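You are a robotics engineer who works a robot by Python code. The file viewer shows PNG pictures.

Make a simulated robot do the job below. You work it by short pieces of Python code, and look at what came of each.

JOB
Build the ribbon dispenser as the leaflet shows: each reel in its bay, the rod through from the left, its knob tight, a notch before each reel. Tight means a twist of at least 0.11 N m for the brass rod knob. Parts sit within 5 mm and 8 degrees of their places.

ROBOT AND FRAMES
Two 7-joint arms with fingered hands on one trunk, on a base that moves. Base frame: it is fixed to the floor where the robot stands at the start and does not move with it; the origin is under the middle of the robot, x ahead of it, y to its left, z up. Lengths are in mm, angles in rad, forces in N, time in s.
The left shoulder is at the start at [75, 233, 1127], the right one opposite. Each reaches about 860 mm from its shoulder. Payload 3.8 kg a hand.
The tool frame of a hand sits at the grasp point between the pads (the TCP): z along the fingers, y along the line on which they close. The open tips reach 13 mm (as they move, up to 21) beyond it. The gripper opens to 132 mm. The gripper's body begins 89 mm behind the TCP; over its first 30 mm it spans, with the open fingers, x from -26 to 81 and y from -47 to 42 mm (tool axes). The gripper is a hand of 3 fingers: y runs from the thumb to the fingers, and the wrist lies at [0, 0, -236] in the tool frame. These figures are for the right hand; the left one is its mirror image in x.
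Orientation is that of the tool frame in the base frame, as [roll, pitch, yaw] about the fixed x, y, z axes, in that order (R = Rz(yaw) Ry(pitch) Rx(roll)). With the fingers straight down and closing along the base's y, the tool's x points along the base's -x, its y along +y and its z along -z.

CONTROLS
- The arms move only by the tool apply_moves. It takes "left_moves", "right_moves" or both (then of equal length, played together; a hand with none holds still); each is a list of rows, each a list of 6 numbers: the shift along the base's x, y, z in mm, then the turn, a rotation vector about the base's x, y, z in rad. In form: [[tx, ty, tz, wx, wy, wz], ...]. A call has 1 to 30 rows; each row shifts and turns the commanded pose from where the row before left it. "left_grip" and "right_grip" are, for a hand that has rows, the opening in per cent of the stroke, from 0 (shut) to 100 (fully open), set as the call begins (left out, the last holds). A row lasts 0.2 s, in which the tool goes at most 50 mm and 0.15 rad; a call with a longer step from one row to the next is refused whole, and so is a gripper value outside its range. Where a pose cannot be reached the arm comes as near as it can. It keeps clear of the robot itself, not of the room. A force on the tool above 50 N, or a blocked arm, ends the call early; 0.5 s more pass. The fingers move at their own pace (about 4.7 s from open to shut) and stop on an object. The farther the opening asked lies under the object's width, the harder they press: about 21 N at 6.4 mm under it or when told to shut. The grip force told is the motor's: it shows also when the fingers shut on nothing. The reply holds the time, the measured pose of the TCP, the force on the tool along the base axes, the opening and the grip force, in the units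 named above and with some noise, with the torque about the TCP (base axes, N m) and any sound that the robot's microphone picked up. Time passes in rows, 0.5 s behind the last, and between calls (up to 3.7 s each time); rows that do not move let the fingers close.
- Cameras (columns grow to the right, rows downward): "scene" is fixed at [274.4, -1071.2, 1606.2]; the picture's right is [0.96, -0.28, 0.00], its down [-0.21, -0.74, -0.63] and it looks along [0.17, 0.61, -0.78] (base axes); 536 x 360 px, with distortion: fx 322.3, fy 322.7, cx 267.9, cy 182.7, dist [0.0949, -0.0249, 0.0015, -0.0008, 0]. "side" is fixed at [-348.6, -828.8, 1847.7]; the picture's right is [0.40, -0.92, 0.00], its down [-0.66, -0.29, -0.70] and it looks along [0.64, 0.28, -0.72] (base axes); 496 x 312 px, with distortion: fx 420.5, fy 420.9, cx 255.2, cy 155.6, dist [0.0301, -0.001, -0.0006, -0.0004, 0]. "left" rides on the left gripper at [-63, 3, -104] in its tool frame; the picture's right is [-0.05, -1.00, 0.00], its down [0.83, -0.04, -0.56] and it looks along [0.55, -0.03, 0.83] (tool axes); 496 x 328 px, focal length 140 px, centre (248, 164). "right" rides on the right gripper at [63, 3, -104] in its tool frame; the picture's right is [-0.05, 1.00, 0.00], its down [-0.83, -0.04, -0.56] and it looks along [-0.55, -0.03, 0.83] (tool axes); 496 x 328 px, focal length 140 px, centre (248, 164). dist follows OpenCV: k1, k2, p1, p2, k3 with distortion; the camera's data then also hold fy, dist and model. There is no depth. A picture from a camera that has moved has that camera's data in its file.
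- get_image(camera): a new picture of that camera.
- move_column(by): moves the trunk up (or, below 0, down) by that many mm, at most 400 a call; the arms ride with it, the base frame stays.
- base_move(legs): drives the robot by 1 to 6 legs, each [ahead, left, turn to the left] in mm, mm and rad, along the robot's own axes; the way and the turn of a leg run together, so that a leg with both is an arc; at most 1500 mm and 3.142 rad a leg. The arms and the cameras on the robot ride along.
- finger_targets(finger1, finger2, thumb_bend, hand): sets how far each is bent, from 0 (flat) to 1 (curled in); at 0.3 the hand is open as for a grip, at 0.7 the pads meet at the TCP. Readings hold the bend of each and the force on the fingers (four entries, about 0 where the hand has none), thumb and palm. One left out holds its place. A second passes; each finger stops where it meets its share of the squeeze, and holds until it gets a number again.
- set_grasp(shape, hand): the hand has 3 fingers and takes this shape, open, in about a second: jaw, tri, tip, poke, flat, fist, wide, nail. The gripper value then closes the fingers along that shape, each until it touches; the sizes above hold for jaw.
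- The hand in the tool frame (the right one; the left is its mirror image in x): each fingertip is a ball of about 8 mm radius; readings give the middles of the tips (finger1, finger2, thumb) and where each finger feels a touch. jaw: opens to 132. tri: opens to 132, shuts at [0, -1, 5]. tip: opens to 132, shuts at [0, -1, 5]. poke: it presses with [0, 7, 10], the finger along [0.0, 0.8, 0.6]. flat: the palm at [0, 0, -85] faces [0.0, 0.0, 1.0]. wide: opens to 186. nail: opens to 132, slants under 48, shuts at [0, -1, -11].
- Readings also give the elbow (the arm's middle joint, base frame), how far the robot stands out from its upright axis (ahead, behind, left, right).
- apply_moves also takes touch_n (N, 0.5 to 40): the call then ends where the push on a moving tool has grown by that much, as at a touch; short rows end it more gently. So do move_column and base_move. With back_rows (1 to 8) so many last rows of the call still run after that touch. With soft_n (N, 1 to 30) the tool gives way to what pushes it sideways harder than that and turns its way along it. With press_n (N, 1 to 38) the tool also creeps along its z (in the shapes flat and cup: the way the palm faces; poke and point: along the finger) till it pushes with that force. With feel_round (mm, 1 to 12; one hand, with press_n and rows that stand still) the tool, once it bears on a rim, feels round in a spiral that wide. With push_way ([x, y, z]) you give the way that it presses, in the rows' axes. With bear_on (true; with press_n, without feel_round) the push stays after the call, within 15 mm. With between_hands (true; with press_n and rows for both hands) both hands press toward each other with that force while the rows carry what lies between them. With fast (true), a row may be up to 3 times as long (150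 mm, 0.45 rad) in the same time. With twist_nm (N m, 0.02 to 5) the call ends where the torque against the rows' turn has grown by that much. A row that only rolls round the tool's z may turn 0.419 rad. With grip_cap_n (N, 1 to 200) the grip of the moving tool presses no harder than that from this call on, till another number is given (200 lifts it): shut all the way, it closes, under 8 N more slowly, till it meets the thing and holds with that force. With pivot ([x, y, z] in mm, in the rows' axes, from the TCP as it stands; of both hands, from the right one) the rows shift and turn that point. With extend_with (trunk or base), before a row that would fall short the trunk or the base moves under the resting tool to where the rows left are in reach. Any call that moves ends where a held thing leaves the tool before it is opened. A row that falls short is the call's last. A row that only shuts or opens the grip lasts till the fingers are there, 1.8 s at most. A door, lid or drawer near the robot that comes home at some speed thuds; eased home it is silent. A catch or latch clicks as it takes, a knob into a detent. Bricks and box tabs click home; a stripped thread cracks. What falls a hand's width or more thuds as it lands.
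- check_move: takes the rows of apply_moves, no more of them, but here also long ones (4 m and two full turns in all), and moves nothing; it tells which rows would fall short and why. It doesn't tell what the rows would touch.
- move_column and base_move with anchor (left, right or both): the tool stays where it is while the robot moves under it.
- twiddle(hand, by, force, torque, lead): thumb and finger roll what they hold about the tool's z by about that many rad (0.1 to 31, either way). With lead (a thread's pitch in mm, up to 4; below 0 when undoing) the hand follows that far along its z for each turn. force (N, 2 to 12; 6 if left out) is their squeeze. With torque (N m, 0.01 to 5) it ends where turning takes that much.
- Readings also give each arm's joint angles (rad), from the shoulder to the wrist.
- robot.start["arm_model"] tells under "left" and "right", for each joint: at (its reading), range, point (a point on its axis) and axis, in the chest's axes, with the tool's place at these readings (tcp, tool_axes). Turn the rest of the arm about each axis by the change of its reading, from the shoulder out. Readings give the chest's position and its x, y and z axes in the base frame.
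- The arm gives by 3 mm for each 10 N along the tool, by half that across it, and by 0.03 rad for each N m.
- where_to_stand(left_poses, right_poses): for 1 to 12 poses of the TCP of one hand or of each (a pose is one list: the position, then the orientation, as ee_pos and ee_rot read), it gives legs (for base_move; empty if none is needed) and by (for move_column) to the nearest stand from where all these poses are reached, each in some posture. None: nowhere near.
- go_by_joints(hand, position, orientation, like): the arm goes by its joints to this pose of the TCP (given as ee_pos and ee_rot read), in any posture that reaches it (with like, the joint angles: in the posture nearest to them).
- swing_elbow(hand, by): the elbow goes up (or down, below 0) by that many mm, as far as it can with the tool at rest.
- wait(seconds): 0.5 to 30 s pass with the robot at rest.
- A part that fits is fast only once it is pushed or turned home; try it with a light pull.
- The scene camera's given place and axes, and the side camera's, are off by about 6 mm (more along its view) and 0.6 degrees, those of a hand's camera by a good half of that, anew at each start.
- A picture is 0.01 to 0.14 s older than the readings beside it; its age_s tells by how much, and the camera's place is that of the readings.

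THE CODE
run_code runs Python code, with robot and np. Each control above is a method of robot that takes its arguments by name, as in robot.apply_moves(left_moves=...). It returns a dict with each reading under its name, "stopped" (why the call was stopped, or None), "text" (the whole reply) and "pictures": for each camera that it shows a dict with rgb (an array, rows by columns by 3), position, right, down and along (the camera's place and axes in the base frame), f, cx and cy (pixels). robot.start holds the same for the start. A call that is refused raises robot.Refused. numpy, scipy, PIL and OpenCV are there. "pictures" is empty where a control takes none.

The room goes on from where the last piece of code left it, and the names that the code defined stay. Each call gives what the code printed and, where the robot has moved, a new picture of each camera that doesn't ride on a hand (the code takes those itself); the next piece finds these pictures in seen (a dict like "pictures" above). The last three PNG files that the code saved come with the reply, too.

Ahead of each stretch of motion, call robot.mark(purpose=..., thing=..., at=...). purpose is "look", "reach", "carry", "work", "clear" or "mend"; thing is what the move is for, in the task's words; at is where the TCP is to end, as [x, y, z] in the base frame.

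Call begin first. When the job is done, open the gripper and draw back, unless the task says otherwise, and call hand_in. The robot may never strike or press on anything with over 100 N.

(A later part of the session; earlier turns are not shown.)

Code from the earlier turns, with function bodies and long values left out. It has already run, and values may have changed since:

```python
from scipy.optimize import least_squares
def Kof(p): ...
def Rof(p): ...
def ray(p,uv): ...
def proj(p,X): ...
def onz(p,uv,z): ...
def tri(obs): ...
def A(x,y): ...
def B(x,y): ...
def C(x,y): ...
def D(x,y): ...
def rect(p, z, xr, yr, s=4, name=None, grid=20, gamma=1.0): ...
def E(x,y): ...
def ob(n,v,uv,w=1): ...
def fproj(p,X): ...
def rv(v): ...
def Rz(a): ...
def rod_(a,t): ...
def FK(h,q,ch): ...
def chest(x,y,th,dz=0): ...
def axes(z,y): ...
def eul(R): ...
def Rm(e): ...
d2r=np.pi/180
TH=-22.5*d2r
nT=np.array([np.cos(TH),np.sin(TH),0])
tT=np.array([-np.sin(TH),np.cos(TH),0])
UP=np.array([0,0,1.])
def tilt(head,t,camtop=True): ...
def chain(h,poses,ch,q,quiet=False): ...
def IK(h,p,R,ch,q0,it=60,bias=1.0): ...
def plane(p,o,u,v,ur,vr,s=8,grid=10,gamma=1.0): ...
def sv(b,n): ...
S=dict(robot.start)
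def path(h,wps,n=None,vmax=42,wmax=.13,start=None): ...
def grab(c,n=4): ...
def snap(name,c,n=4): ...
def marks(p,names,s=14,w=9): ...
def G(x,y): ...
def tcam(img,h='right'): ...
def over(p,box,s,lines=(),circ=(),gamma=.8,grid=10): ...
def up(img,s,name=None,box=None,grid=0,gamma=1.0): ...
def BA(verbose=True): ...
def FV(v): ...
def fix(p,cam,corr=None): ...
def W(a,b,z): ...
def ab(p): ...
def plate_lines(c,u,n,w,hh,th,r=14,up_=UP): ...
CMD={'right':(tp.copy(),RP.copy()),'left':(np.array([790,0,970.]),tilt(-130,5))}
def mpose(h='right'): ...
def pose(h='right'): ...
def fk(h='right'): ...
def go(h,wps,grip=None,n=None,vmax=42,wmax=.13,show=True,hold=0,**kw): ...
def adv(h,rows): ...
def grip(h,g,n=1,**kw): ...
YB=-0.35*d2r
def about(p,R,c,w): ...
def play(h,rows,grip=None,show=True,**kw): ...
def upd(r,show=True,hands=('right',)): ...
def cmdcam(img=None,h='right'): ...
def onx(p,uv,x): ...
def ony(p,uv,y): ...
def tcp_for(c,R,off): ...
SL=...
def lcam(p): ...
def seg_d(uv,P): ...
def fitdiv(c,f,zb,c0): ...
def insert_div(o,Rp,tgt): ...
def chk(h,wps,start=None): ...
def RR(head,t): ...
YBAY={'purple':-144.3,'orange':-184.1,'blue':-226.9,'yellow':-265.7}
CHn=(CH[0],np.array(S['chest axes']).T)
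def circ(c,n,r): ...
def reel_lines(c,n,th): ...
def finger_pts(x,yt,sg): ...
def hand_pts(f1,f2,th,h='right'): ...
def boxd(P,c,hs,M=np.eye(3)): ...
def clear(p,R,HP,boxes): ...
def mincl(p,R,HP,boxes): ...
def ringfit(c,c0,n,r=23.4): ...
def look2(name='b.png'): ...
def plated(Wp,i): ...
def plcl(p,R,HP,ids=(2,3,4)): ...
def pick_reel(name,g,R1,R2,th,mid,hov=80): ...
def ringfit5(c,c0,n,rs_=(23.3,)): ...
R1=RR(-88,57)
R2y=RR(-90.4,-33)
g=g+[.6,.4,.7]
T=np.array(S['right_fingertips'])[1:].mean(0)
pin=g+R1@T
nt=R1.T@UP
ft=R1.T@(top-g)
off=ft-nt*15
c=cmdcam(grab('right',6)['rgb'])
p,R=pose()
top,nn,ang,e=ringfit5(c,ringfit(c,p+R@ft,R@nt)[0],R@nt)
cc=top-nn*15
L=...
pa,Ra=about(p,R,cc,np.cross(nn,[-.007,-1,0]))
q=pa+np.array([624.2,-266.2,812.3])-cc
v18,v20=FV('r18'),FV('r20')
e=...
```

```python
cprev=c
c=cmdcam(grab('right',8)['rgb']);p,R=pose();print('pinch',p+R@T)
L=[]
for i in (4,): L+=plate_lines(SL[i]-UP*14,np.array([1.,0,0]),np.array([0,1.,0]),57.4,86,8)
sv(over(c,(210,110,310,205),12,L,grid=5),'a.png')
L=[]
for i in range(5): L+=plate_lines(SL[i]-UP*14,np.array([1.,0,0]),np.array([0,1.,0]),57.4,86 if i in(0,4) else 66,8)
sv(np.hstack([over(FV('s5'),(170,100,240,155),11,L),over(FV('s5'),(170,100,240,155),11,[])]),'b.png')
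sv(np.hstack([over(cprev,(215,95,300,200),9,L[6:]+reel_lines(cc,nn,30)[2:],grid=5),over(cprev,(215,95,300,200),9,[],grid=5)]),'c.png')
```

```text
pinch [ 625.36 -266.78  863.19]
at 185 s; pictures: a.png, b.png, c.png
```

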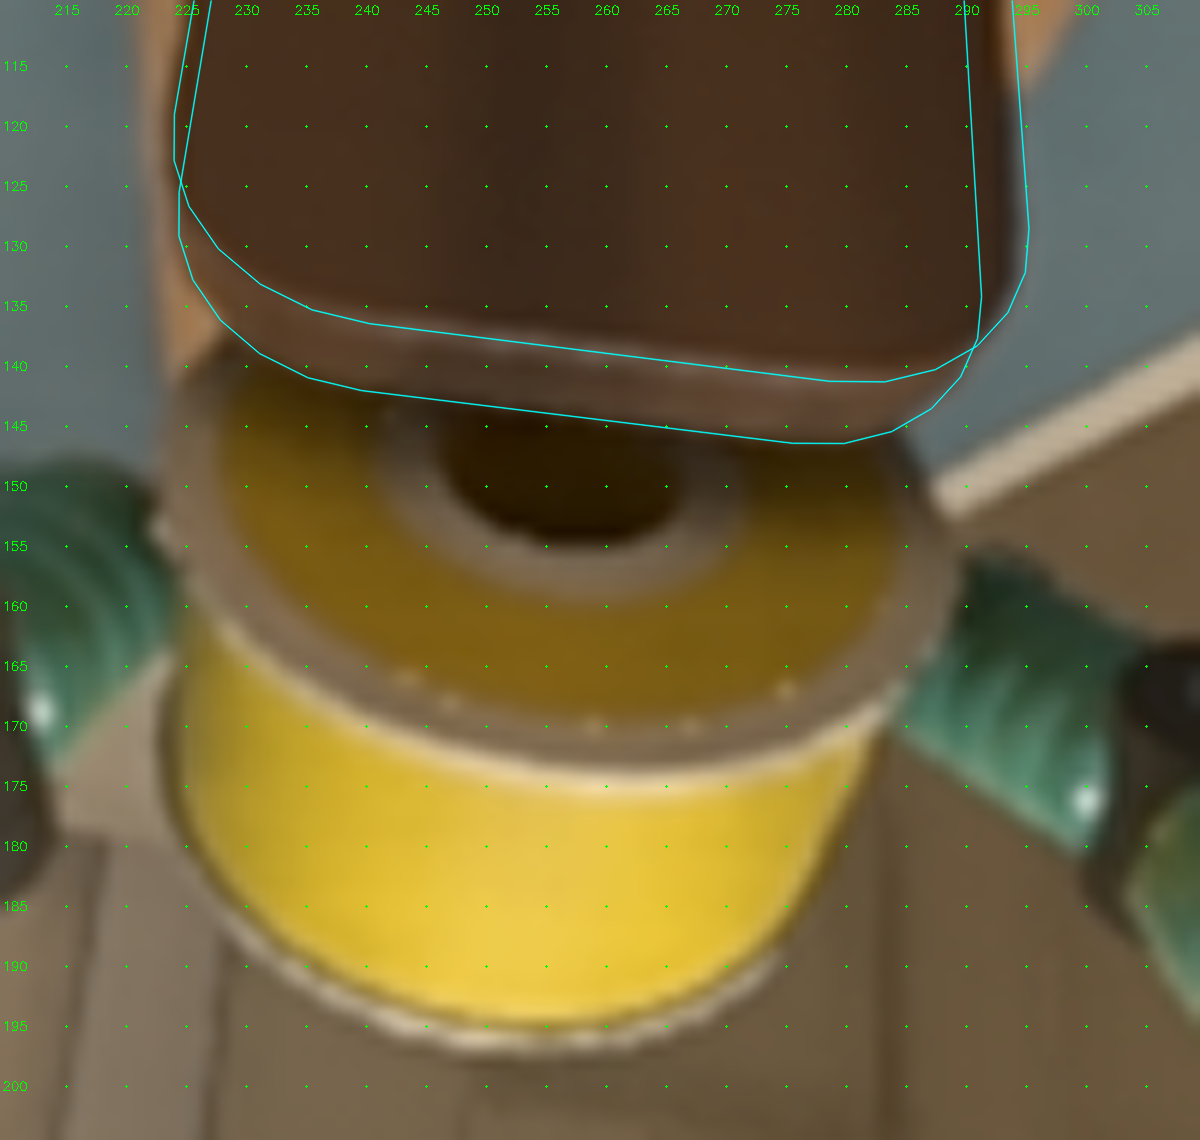

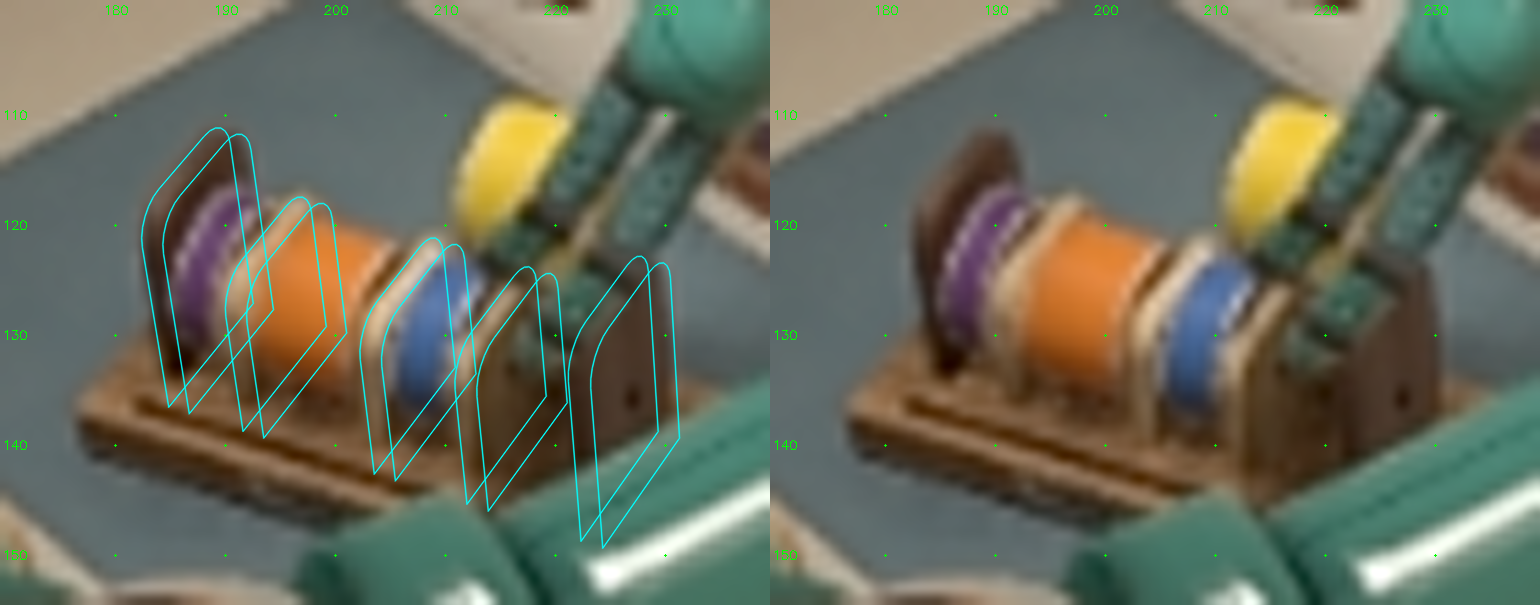

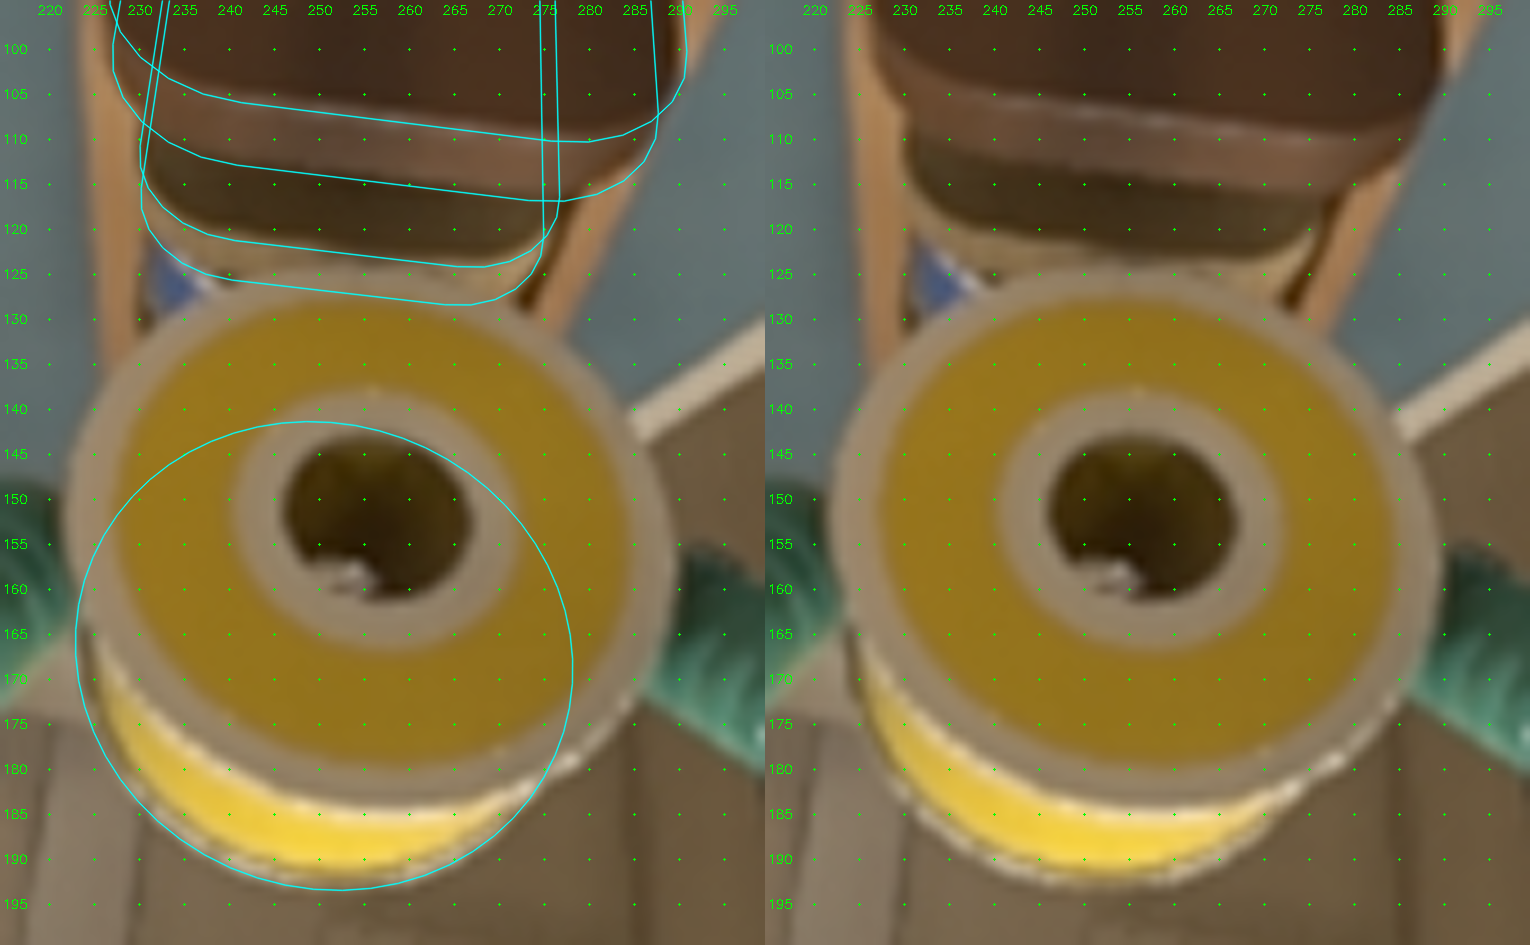

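```python
def reelfit(c,F,c0,n0,th=None):
    def mod(x): return x[:3],rv([x[3]*d2r,0,x[4]*d2r])@np.array([0,-1.,0]),x[5]
    def res(x):
        t,n,h=mod(x);r=[]
        for (rad,back),uvs in F.items():
            Pp=fproj(c,circ(t-n*h*back,n,rad));r+=[seg_d(np.array(uv,float),Pp) for uv in uvs]
        return np.r_[r,(h-30.5)/(3 if th is None else .01)]
    s=least_squares(res,np.r_[c0,n0,30.5]);print(s.x,s.cost);return mod(s.x)
F={(23.3,0):[(227.6,147),(231,157.2),(240,165.4),(250,169.4),(260,170.8),(270,169.6),(280,164),(284.8,154.5)],(13,0):[(240.8,147),(247,156),(258,159.4),(268,157.3),(271.7,151)],(8.5,0):[(246,147.5),(250,153),(258,155),(266.5,150)],(27.6,1):[(222.4,171),(230,189),(240,195.2),(253,197.6),(265,196),(273,191.5)]}
top2,n2,h2=reelfit(c,F,p+R@ft,[15,0]);cc2=top2-n2*h2/2;print(cc2)
F={(23.3,0):[(227.2,150),(256,127.4),(284.6,155),(258,180),(236,170.6),(276,174)],(13,0):[(240.2,151),(256,138),(272.2,153),(257,166.8)],(27.6,0):[(221.8,150),(255,123.6),(289.6,156)],(27.6,1):[(223,167),(231,184.6),(240,190.6),(252,193.2),(265,190.4)]}
t3,n3,h3=reelfit(cprev,F,top,[0,0]);print(t3-n3*h3/2)
sv(over(c,(210,110,310,205),8,reel_lines(cc2,n2,h2),grid=5),'a.png')
```

```text
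[ 624.4  -281.62  858.74   19.34    0.95   31.52] 0.9508430553549467
[ 624.14 -266.75  863.96]
[ 622.5  -281.44  892.64   -0.94   -1.65   30.31] 0.1941685830232438
[ 622.93 -266.3   892.4 ]
at 185 s; pictures: a.png
```

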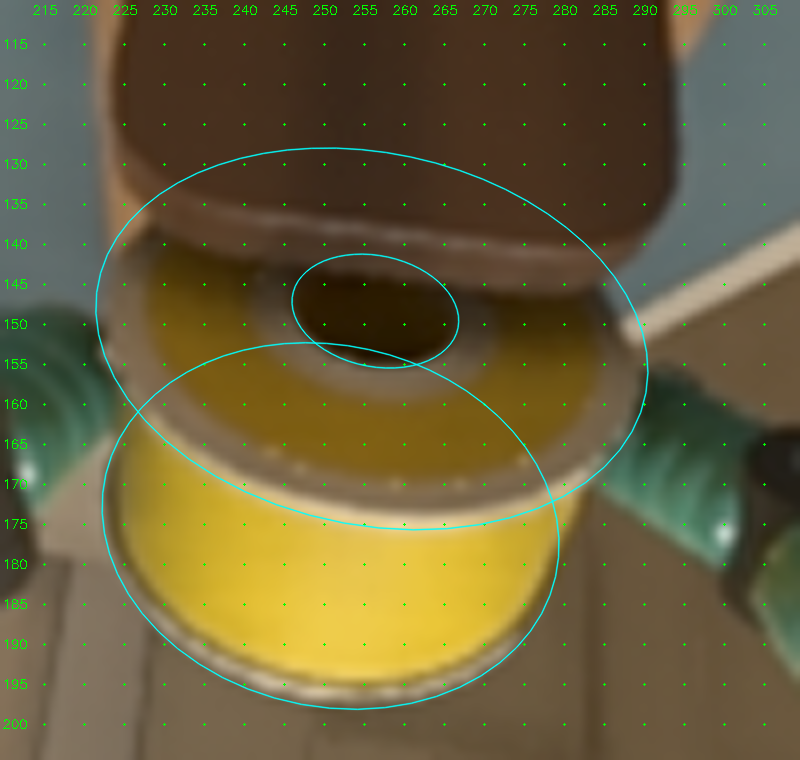

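```python
pa,Ra=about(p,R,cc2,np.array([-19.2,0,-1.0])*d2r);q=pa+np.array([624.4,-267.3,812.3])-cc2
print(plcl(q,Ra,hand_pts(60,37,29),(3,4)))
assert chk('right',[(q+UP*56,Ra),(q,Ra)])
robot.mark(purpose='mend',thing='square the yellow reel over its bay',at=(q+UP*56).tolist())
go('right',[(q+UP*56,Ra)],vmax=5,wmax=.06)
c=cmdcam(grab('right',8)['rgb']);p2,R2_=pose()
L=reel_lines(p2+R2_@R.T@(cc2-p),R2_@R.T@n2,31)
L+=plate_lines(SL[4]-UP*14,np.array([1.,0,0]),np.array([0,1.,0]),57.4,86,8)
sv(over(c,(210,90,310,205),8,L,grid=5),'a.png')
s5=snap('s5','side',6)
sv(np.hstack([over(s5,(185,95,245,150),11,L),over(s5,(185,95,245,150),11,[])]),'b.png')
```

```text
[(3, 11.7, 15), (4, 5.9, 18)]
every row is in reach
t 187.2 stopped: None {'right_touch': [None, [-11.0, 31.6, 7.2], [-0.3, -22.2, 4.8]]} chest [186.3, -193.3, 1113.8]
  right [628.5, -273.3, 872.4] fk [ 629.5 -273.7  871.8] [-3.1, 0.252, -1.393] F [0.2, -1.2, -1.0] T [0.0, 0.02, 0.01] w 75.1 g 7.8 
   ff [0.0, 7.8, 0.1, 0.0, 7.8, 0.0] tips [[12.4, 60.5, 6.5], [-11.8, 37.0, 7.2], [0.2, -29.4, 4.8]] q [2.098, 0.667, -1.658, 1.583, -1.196, 1.058, 0.773] elb [455.0, -560.7, 1184.8]
   cmd [ 629.41 -274.34  872.43]
at 187 s; pictures: scene, side, a.png, b.png
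```

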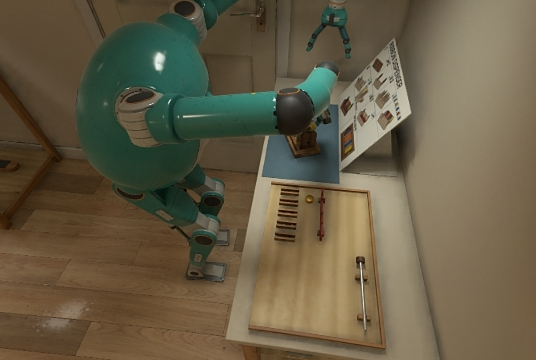

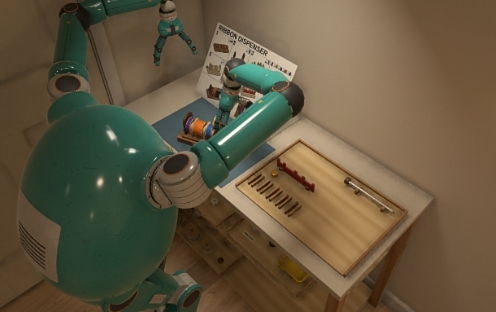

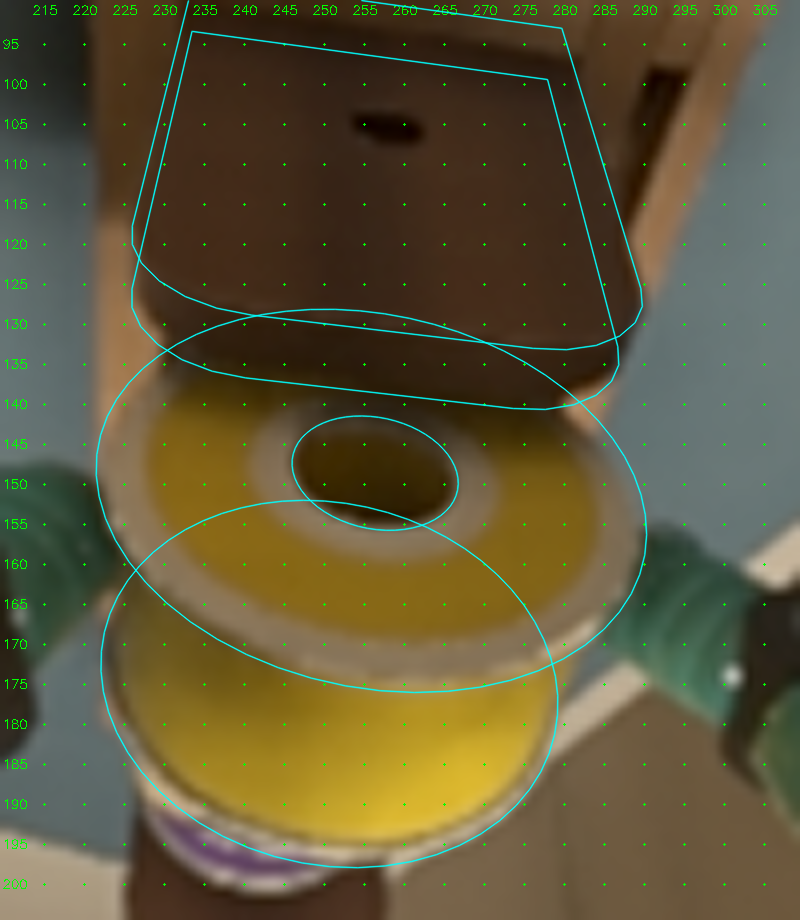

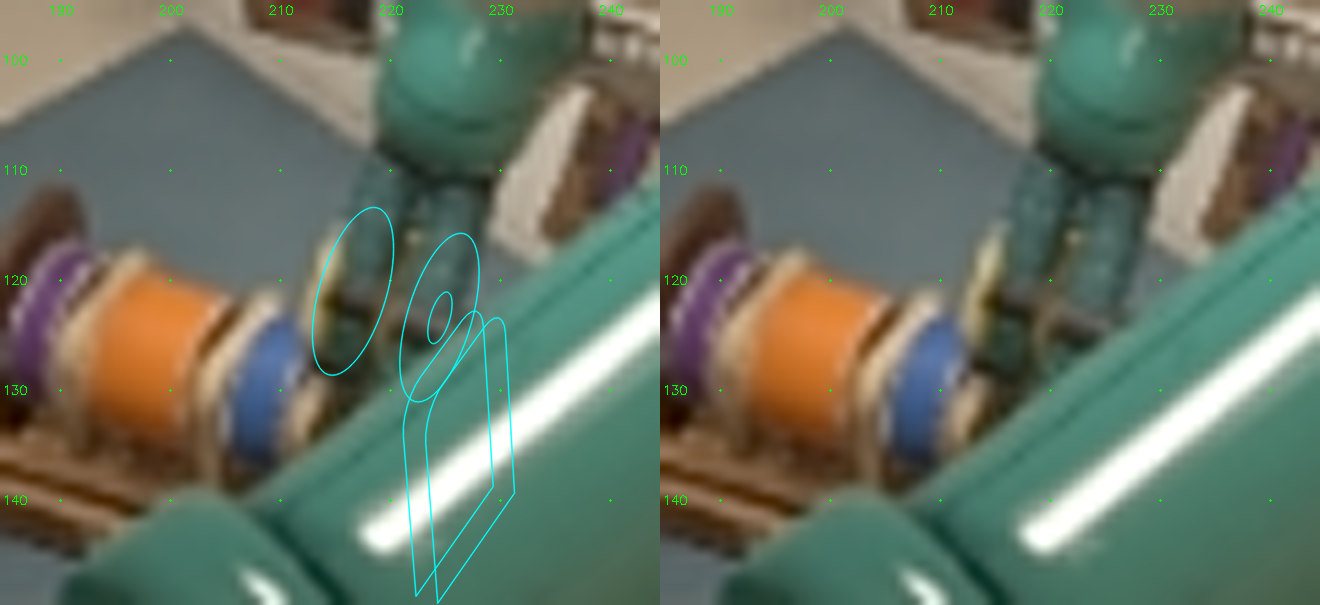

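```python
print((np.array([454.7,-697,786.8])+RR(-92,55)@[-5.1,-55.2,12.6]))
q=q+[0,-1.3,0]
robot.mark(purpose='carry',thing='yellow reel to its bay',at=q.tolist())
rows=[[0,-.8,-.5,0,0,0],[0,-.5,-1.5,0,0,0]]+[[0,0,-2,0,0,0]]*6+[[0,0,-4,0,0,0]]*9+[[0,0,-2.5,0,0,0]]*4
play('right',rows,touch_n=1.8);print(q)
up(grab('right',2)['rgb'],2,'a.png');look2()
```

```text
[ 508.1  -700.86  767.68]
t 191.8 stopped: stopped in row 21 (right hand): the force on the tool changed by as much as was asked; the commanded pose now lies on the row's line, as far along as the tool got {'right_touch': [None, [-10.5, 32.2, 7.2], [-0.6, -22.4, 4.7]]} chest [186.1, -193.4, 1113.8]
  right [628.9, -275.5, 819.0] fk [ 628.9 -275.2  817.7] [-3.102, 0.254, -1.393] F [-0.1, -0.4, 1.4] T [0.04, 0.0, -0.01] w 75.2 g 7.8 
   ff [0.1, 7.9, 0.0, 0.0, 7.9, 0.0] tips [[12.4, 60.5, 6.5], [-11.8, 37.0, 7.2], [0.2, -29.4, 4.8]] q [2.014, 0.627, -1.7, 1.559, -1.269, 0.983, 0.771] elb [460.8, -556.9, 1153.8]
   cmd [ 629.41 -275.64  818.31]
[ 629.41 -275.64  816.43]
at 192 s; pictures: scene, side, a.png, b.png
```

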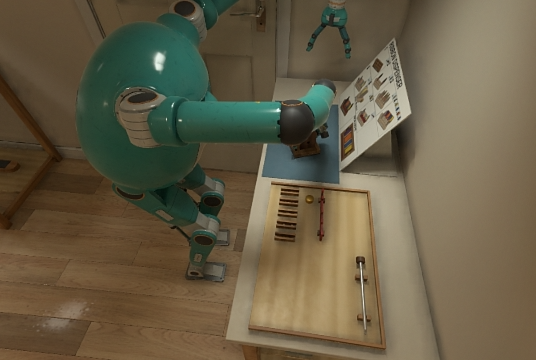

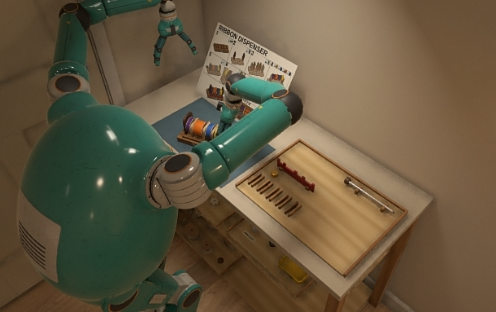

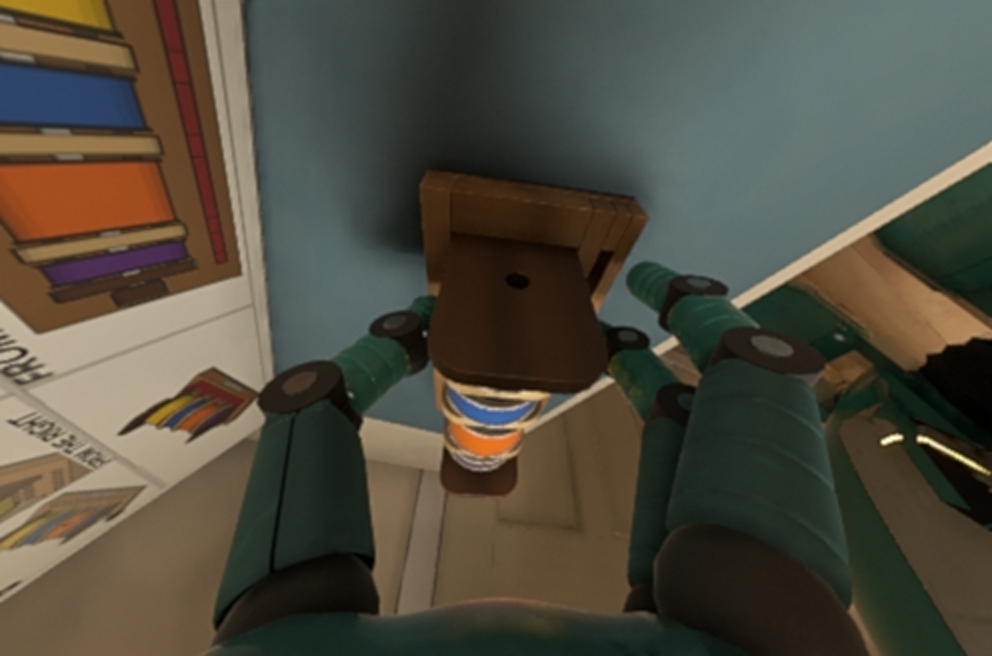

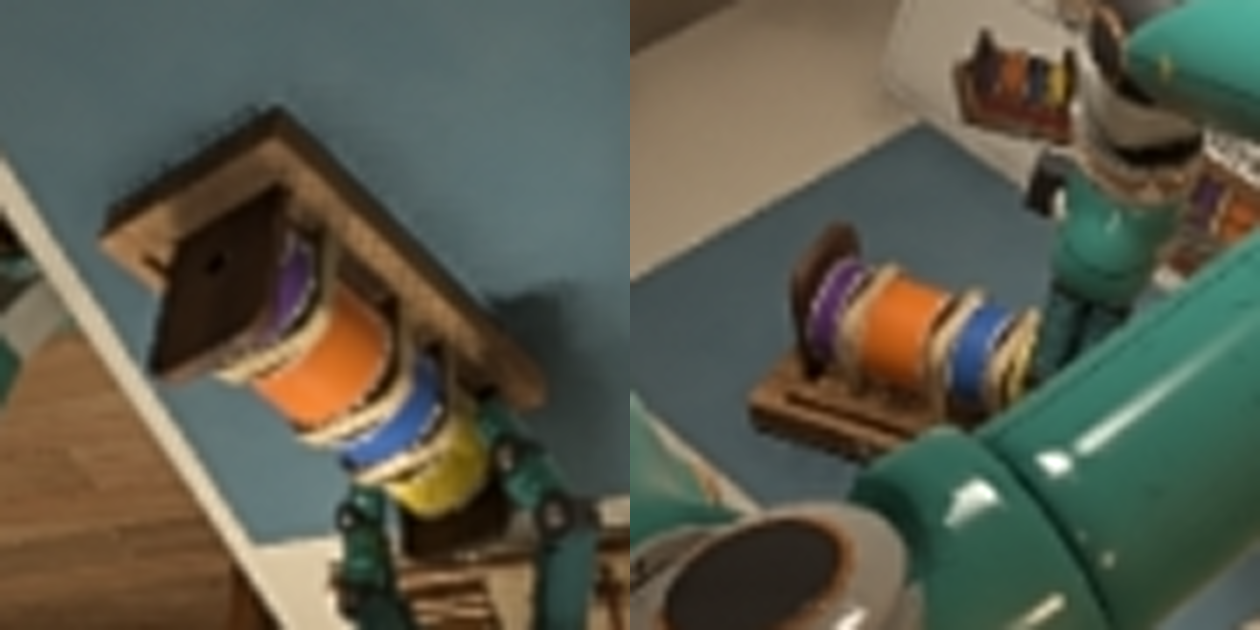

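```python
def RROD(yaw,beta,flip=True):
    # tool x along the rod (toward the head if flip), wrist leaning toward the robot by beta
    return Rz(yaw)@rv([0,-beta*d2r,0])@tilt(90 if flip else -90,0)
cR=W(324.3,-523,789.5);print(cR)
p,R=pose()
for flip in(True,False):
  for beta in(0,15,30):
    Ra=RROD(TH,beta,flip);Rb=RROD(YB,beta,flip)
    g=tcp_for(cR,Ra,[0,0,4.7]);h=tcp_for([625.3,-8,813],Rb,[0,0,4.7])
    mid=tilt(-10,10) if flip else tilt(-100,0)
    wp=[(p+UP*70,R),([610,-550,900],mid),(g+UP*50,Ra),(g,Ra),(g+UP*100,Ra),(h+UP*80,Rb),(h,Rb),(h-[0,95,0],Rb)]
    print(flip,beta,end=' ');chk('right',wp)
    if flip: chain('right',[(str(i),w[0],w[1]) for i,w in enumerate(wp) if i in(1,3,6)],CHn,np.array(S['right_joint angles']))
```

```text
[ 584.51 -808.2   789.5 ]
True 0 right hand would fall short: row 6, 7 (row 6: joint 2 at its end (1 is at the shoulder); short by 4.0 mm and 0.0 rad; another posture of the arm reaches the last pose; with extend_with the robot looks for a place from which the rows are in reach)
1          [ 1.48  1.14 -0.87  1.83 -1.76  1.63 -0.71] err 0 worst 0 elb [ 326. -710. 1085.]
3          [ 1.32  1.17 -0.85  1.   -1.73  1.5  -2.95] err 0 worst 0 elb [ 300. -720. 1056.]
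6          [ 2.11 -0.37 -1.34  0.24 -1.54  1.45 -2.27] err 123 worst 123 elb [ 431. -251. 1101.]
True 15 every row is in reach
1          [ 1.48  1.14 -0.87  1.83 -1.76  1.63 -0.71] err 0 worst 0 elb [ 326. -710. 1085.]
3          [ 1.01  1.26 -0.56  1.36 -1.89  1.31 -2.79] err 0 worst 0 elb [ 231. -740. 1033.]
6          [ 2.02 -0.28 -1.37  0.87 -1.88  1.38 -1.83] err 0 worst 0 elb [ 447. -281. 1083.]
True 30 every row is in reach
1          [ 1.48  1.14 -0.87  1.83 -1.76  1.63 -0.71] err 0 worst 0 elb [ 326. -710. 1085.]
3          [ 0.72  1.31 -0.37  1.6  -2.08  1.06 -2.64] err 0 worst 0 elb [ 175. -745. 1019.]
6          [ 1.97 -0.24 -1.45  1.14 -2.19  1.4  -1.55] err 0 worst 0 elb [ 453. -298. 1072.]
False 0 right hand would fall short: row 6, 7 (row 6: joint 2 at its end (1 is at the shoulder); short by 5.0 mm and 0.0 rad; another posture of the arm reaches the last pose; with extend_with the robot looks for a place from which the rows are in reach)
False 15 every row is in reach
False 30 every row is in reach
at 192 s; pictures: scene, side
```

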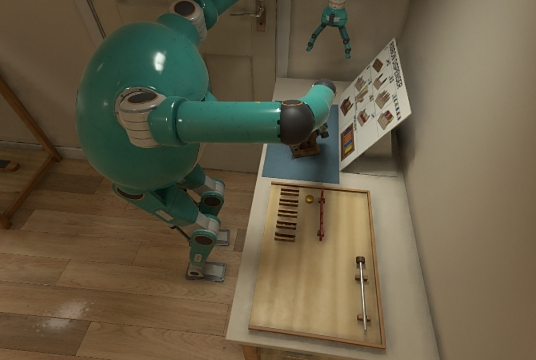

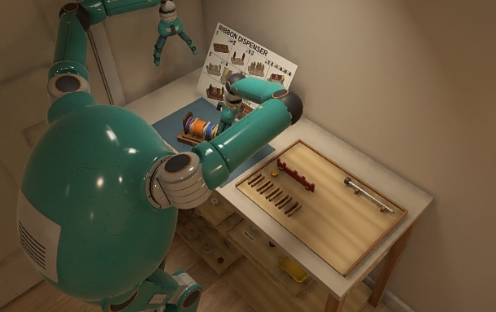

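```python
Ra=RROD(TH,18);g=tcp_for(cR,Ra,[0,-.3,4.7])
robot.mark(purpose='clear',thing='yellow reel',at=(p+UP*70).tolist())
grip('right',62,show=False)
go('right',[(p+[0,-8,68],R)],vmax=30,show=False)
robot.mark(purpose='reach',thing='rod',at=g.tolist())
go('right',[([610,-550,895],tilt(-10,10)),(g+UP*55,Ra),(g+UP*26,Ra)],grip=20,wmax=.14)
r21=snap('r21','right',8);c=cmdcam(r21['rgb'])
def rod_lines(c0,d,r=3.5):
    # c0: point 68 mm from the head's face, d: unit vector toward the tip
    u=np.cross(d,c['position']-c0);u/=np.linalg.norm(u)
    return [[c0-68*d+u*r*s,c0+100*d+u*r*s,c0+110*d+u*2.5*s] for s in(-1,1)]+[circ(c0-68*d,d,11),circ(c0-83*d,d,11)]
sv(over(c,(130,0,370,280),4,rod_lines(cR,-tT),grid=20),'a.png');look2()
```

```text
t 200.2 stopped: None {} chest [188.1, -192.0, 1114.2]
  right [582.5, -807.7, 821.1] fk [ 582.8 -808.4  819.4] [2.832, 0.004, 1.18] F [0.2, -0.6, 0.0] T [-0.03, 0.0, -0.02] w 27.7 g 0.0 
   ff [0.0, 0.0, 0.0, 0.0, 0.0, 0.0] tips [[12.0, 21.2, 5.0], [-12.2, 21.4, 5.0], [-1.4, -22.5, 4.8]] q [1.717, 1.51, -1.686, 1.459, -1.477, 0.866, -2.704] elb [245.0, -741.9, 1160.7]
   cmd [ 583.43 -807.76  820.06]
at 200 s; pictures: scene, side, a.png, b.png
```

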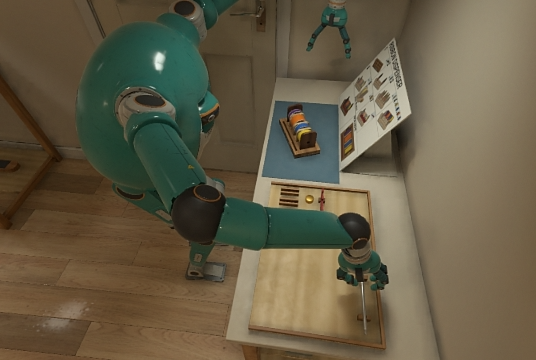

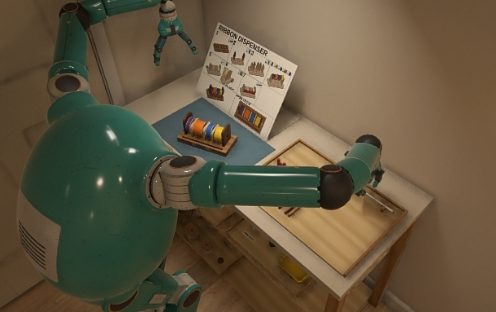

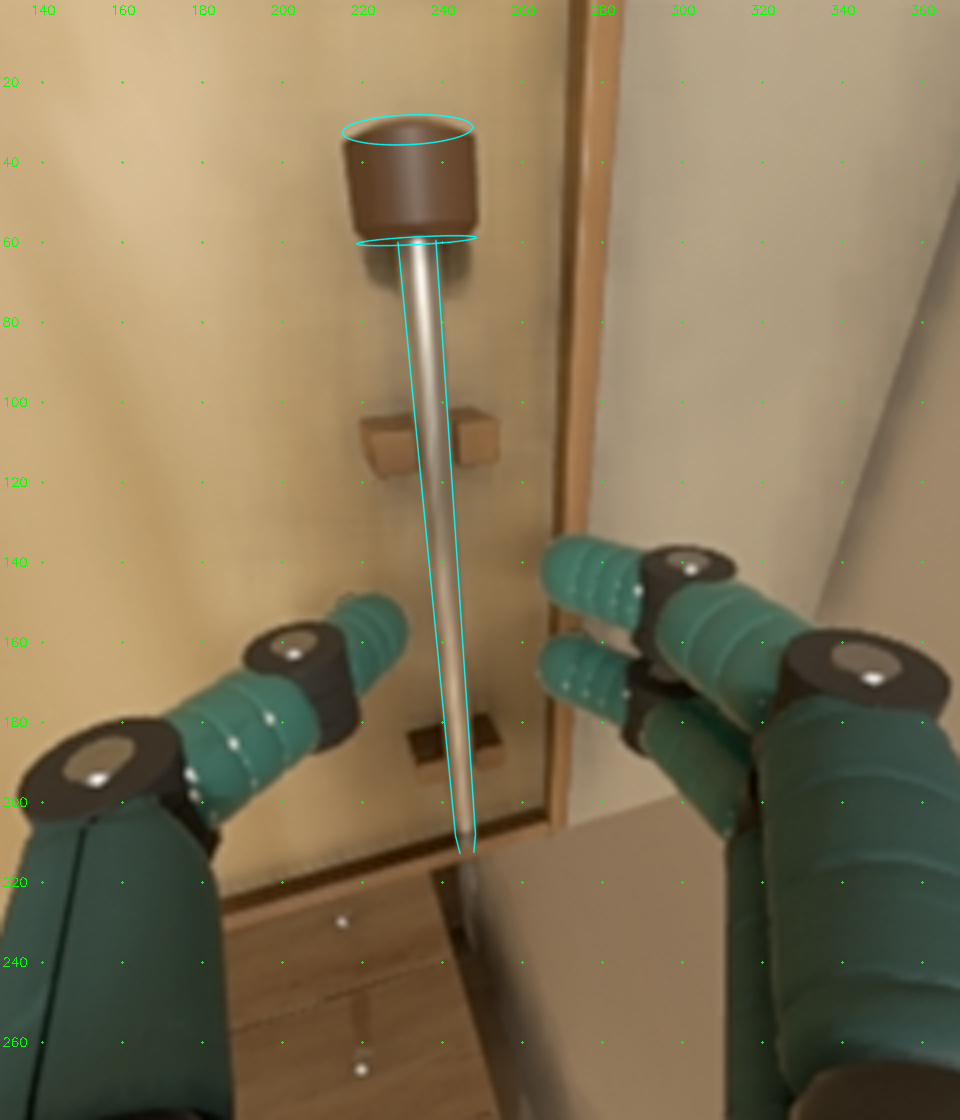

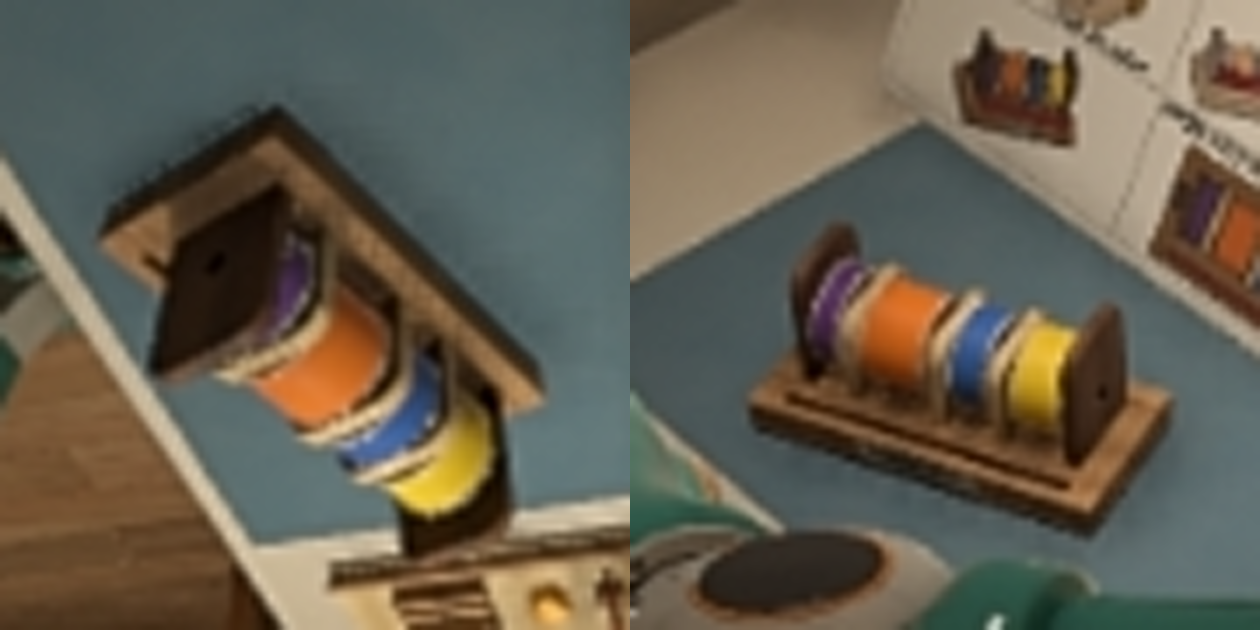

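```python
g=tcp_for(W(324.6,-523,788.7),Ra,[0,-.3,4.7])
go('right',[(g,Ra)],vmax=8,show=False)
grip('right',0,n=7)
a=cmdcam(grab('right',6)['rgb']);c=a
ia=over(a,(190,0,310,260),5,rod_lines(W(324.6,-523,788.7),-tT),grid=20)
robot.mark(purpose='carry',thing='rod to the left end plate',at=[625,-10,817])
go('right',[(g+UP*25,Ra)],vmax=10)
c=cmdcam(grab('right',6)['rgb'])
sv(np.hstack([ia,over(c,(190,0,310,260),5,rod_lines(W(324.6,-523,788.7+25),-tT),grid=20)]),'a.png')
```

```text
t 204.3 stopped: None {'left_mean force': [0.0, 0.02, 0.09], 'right_mean force': [-0.79, 0.62, 3.32], 'right_touch': [[11.4, 2.0, 11.1], [-9.7, 3.1, 9.9], [0.3, -2.2, 10.1]]} chest [187.9, -191.4, 1112.7]
  right [583.9, -806.9, 798.0] fk [ 583.5 -807.9  798.1] [2.825, 0.0, 1.179] F [-1.5, 1.5, 6.6] T [0.06, -0.05, -0.04] w 0.0 g 21.0 
   ff [9.2, 6.1, 0.0, 0.0, 15.5, 0.0] tips [[11.1, 6.2, 4.0], [-12.0, 5.8, 4.6], [0.3, -3.0, 2.3]] q [1.719, 1.484, -1.751, 1.445, -1.471, 0.794, -2.693] elb [247.9, -742.8, 1154.8]
   cmd [ 583.71 -807.87  793.26]
t 205.3 stopped: stopped in row 4 (right hand): the held thing left the tool; the commanded pose is now the measured one {} chest [188.3, -191.9, 1112.6]
  right [583.4, -806.2, 816.7] fk [ 582.8 -806.6  816. ] [2.826, 0.002, 1.182] F [-0.1, -0.3, 0.6] T [0.01, 0.02, 0.04] w 0.0 g 21.4 
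   ff [0.0, 0.0, 0.1, 0.0, 0.0, 0.0] tips [[11.7, 2.9, 3.3], [-11.2, 4.2, 3.3], [0.6, 0.0, 1.4]] q [1.747, 1.508, -1.735, 1.466, -1.47, 0.84, -2.695] elb [247.0, -743.3, 1162.0]
   cmd [ 583.71 -807.87  816.26]
at 205 s; pictures: scene, side, a.png
```

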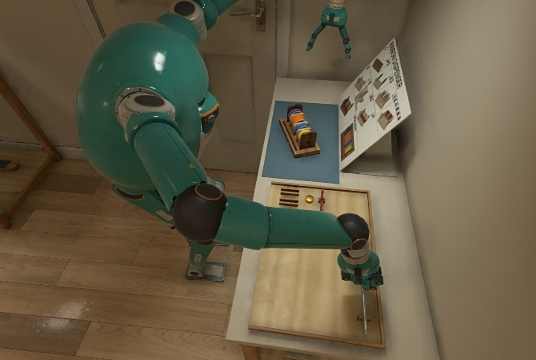

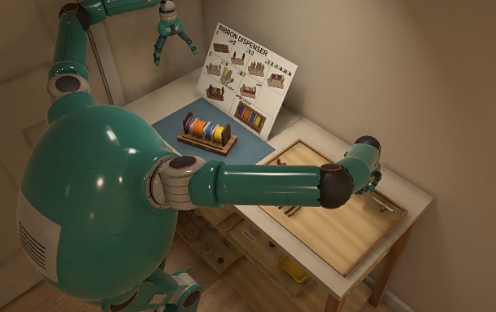

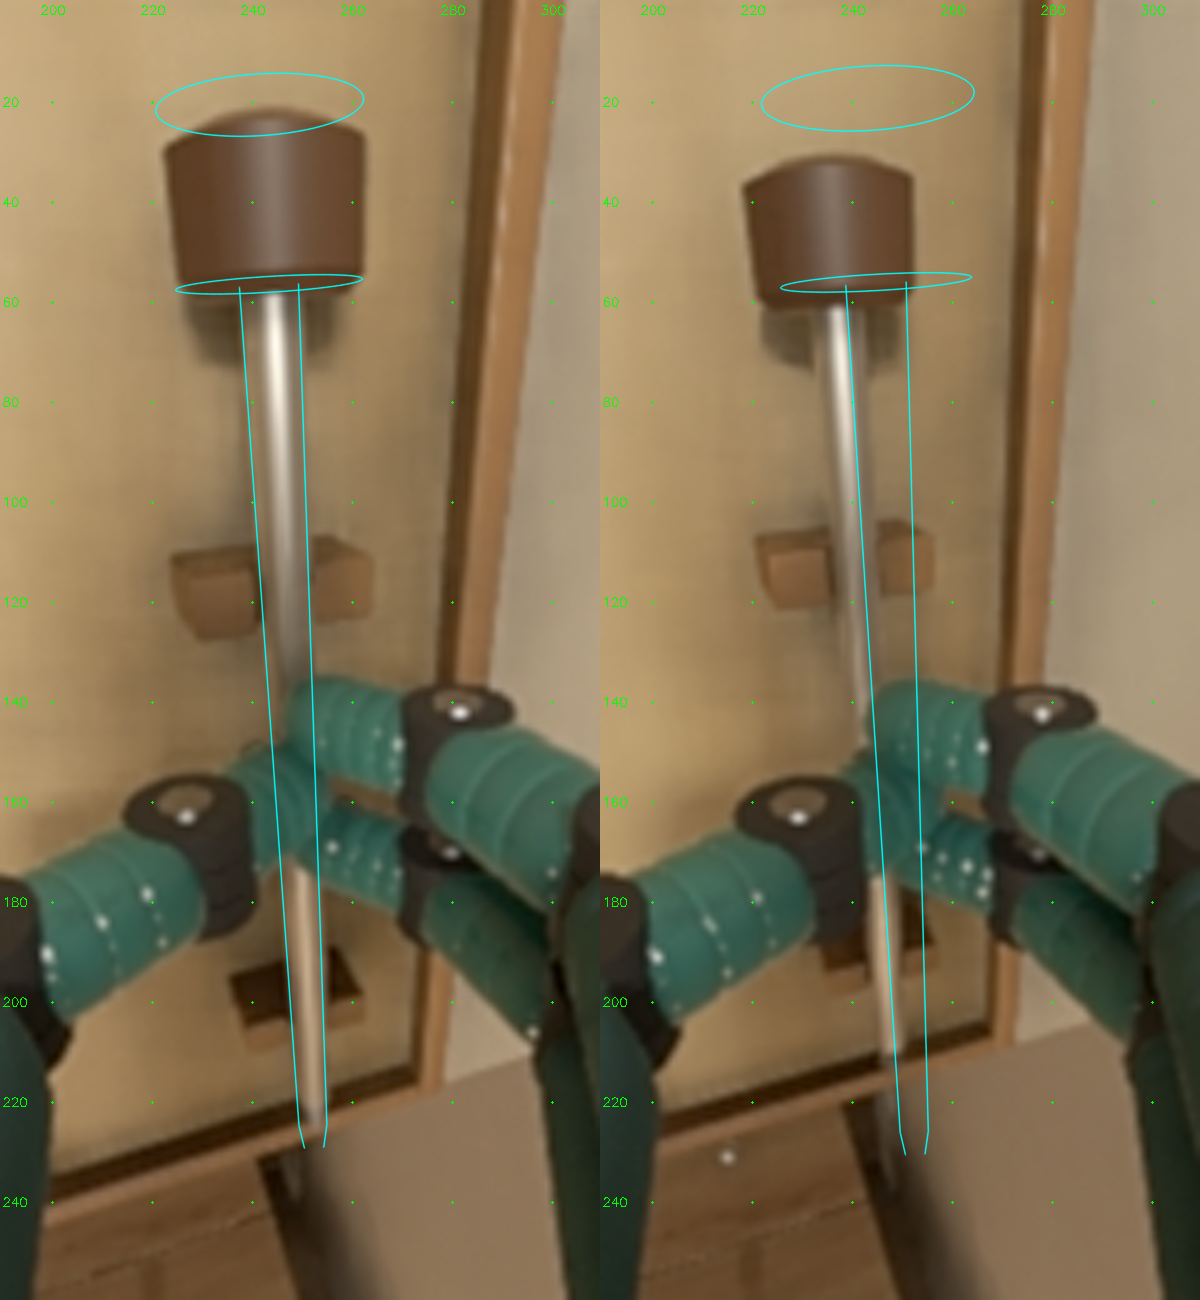

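```python
CMD['right']=(np.array([583.3,-806.7,816.3]),Ra)
cR=W(325.2,-523,786.4)
g=tcp_for(cR,Ra,[0,-.3,4.0])
robot.mark(purpose='mend',thing='grip the rod deeper',at=g.tolist())
grip('right',18,show=False)
go('right',[(g,Ra)],vmax=8)
grip('right',0,n=6,grip_cap_n=14)
c=cmdcam(grab('right',6)['rgb'])
sv(over(c,(190,0,310,260),5,rod_lines(cR,-tT),grid=20),'a.png')
```

```text
t 207.7 stopped: None {} chest [188.0, -193.6, 1112.7]
  right [584.3, -807.1, 790.8] fk [ 583.7 -807.6  789.9] [2.828, 0.002, 1.18] F [0.2, 0.0, 0.0] T [0.01, 0.01, 0.01] w 24.4 g 0.0 
   ff [0.0, 0.0, 0.0, 0.0, 0.0, 0.0] tips [[11.7, 19.7, 5.1], [-11.7, 20.1, 5.0], [-0.4, -21.1, 4.6]] q [1.696, 1.471, -1.738, 1.433, -1.478, 0.789, -2.693] elb [252.4, -740.9, 1147.5]
   cmd [ 584.46 -808.18  790.3 ]
t 210.1 stopped: None {'left_mean force': [-0.02, 0.09, -0.16], 'right_mean force': [1.0, -0.42, 0.17], 'right_touch': [[11.6, 4.4, 5.0], [-11.7, 3.5, 5.5], [-1.1, -3.9, 3.5]]} chest [188.2, -193.7, 1112.7]
  right [584.7, -807.3, 790.8] fk [ 584.4 -807.9  790. ] [2.828, 0.002, 1.18] F [2.3, -0.6, -0.7] T [-0.02, -0.01, 0.0] w 5.9 g 13.6 
   ff [6.2, 6.3, 0.0, 0.0, 10.6, 0.0] tips [[12.1, 9.5, 5.3], [-11.7, 8.5, 4.5], [0.1, -10.3, 2.5]] q [1.696, 1.47, -1.738, 1.431, -1.478, 0.787, -2.693] elb [252.4, -740.9, 1147.5]
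   cmd [ 584.46 -808.18  790.3 ]
at 210 s; pictures: scene, side, a.png
```

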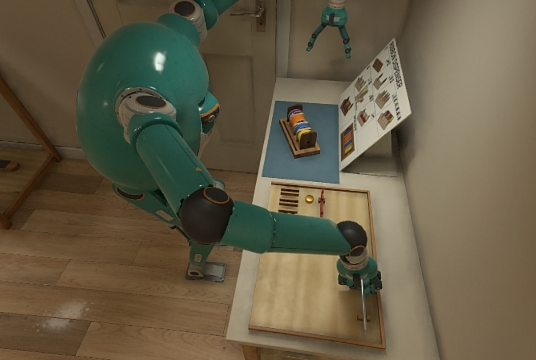

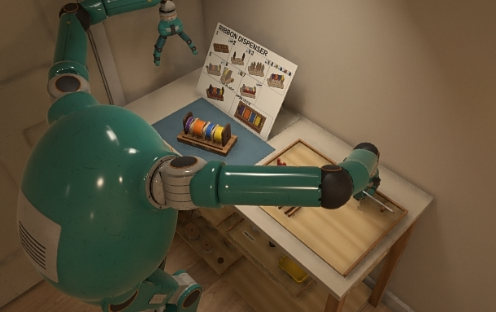

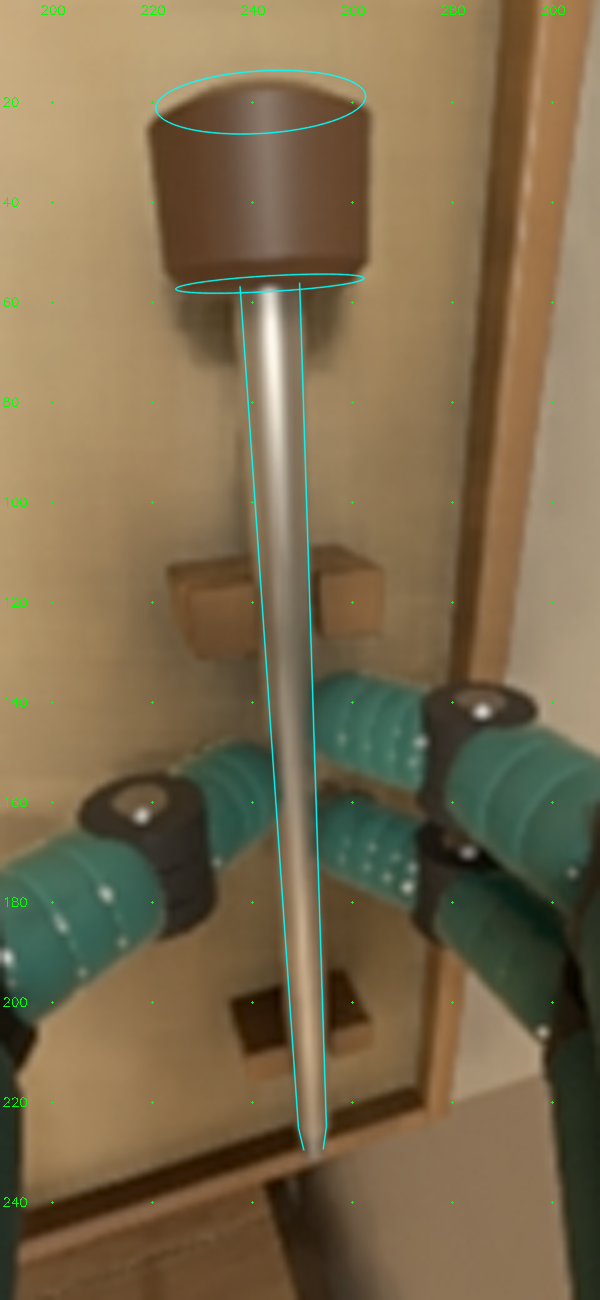

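```python
a=c
robot.mark(purpose='carry',thing='rod to the left end plate',at=[625,-10,817])
go('right',[(g+UP*6+nT*.7,Ra),(g+UP*24+nT*.7,Ra)],vmax=8)
c=cmdcam(grab('right',8)['rgb']);cl=c
sv(np.hstack([over(c,(190,0,310,260),4,rod_lines(cR+UP*24+nT*.7,-tT),grid=20),np.vstack([up(q['rgb'],13,None,(232,205,272,245),5,.7) for q in(a,c)])]),'a.png')
```

```text
t 211.4 stopped: None {'right_touch': [[12.1, 4.4, 5.4], [-11.7, 4.0, 4.8], [0.2, -4.3, 4.0]]} chest [188.1, -193.7, 1112.7]
  right [583.9, -808.2, 814.2] fk [ 583.8 -807.7  813.9] [2.828, 0.002, 1.18] F [0.4, -0.5, -0.3] T [0.0, 0.03, 0.03] w 5.7 g 14.0 
   ff [5.9, 5.9, 0.0, 0.0, 12.1, 0.1] tips [[12.1, 9.5, 5.3], [-11.7, 8.5, 4.5], [0.3, -11.7, 3.4]] q [1.73, 1.503, -1.717, 1.456, -1.471, 0.841, -2.702] elb [245.9, -742.3, 1161.2]
   cmd [ 585.11 -808.45  814.3 ]
at 211 s; pictures: scene, side, a.png
```

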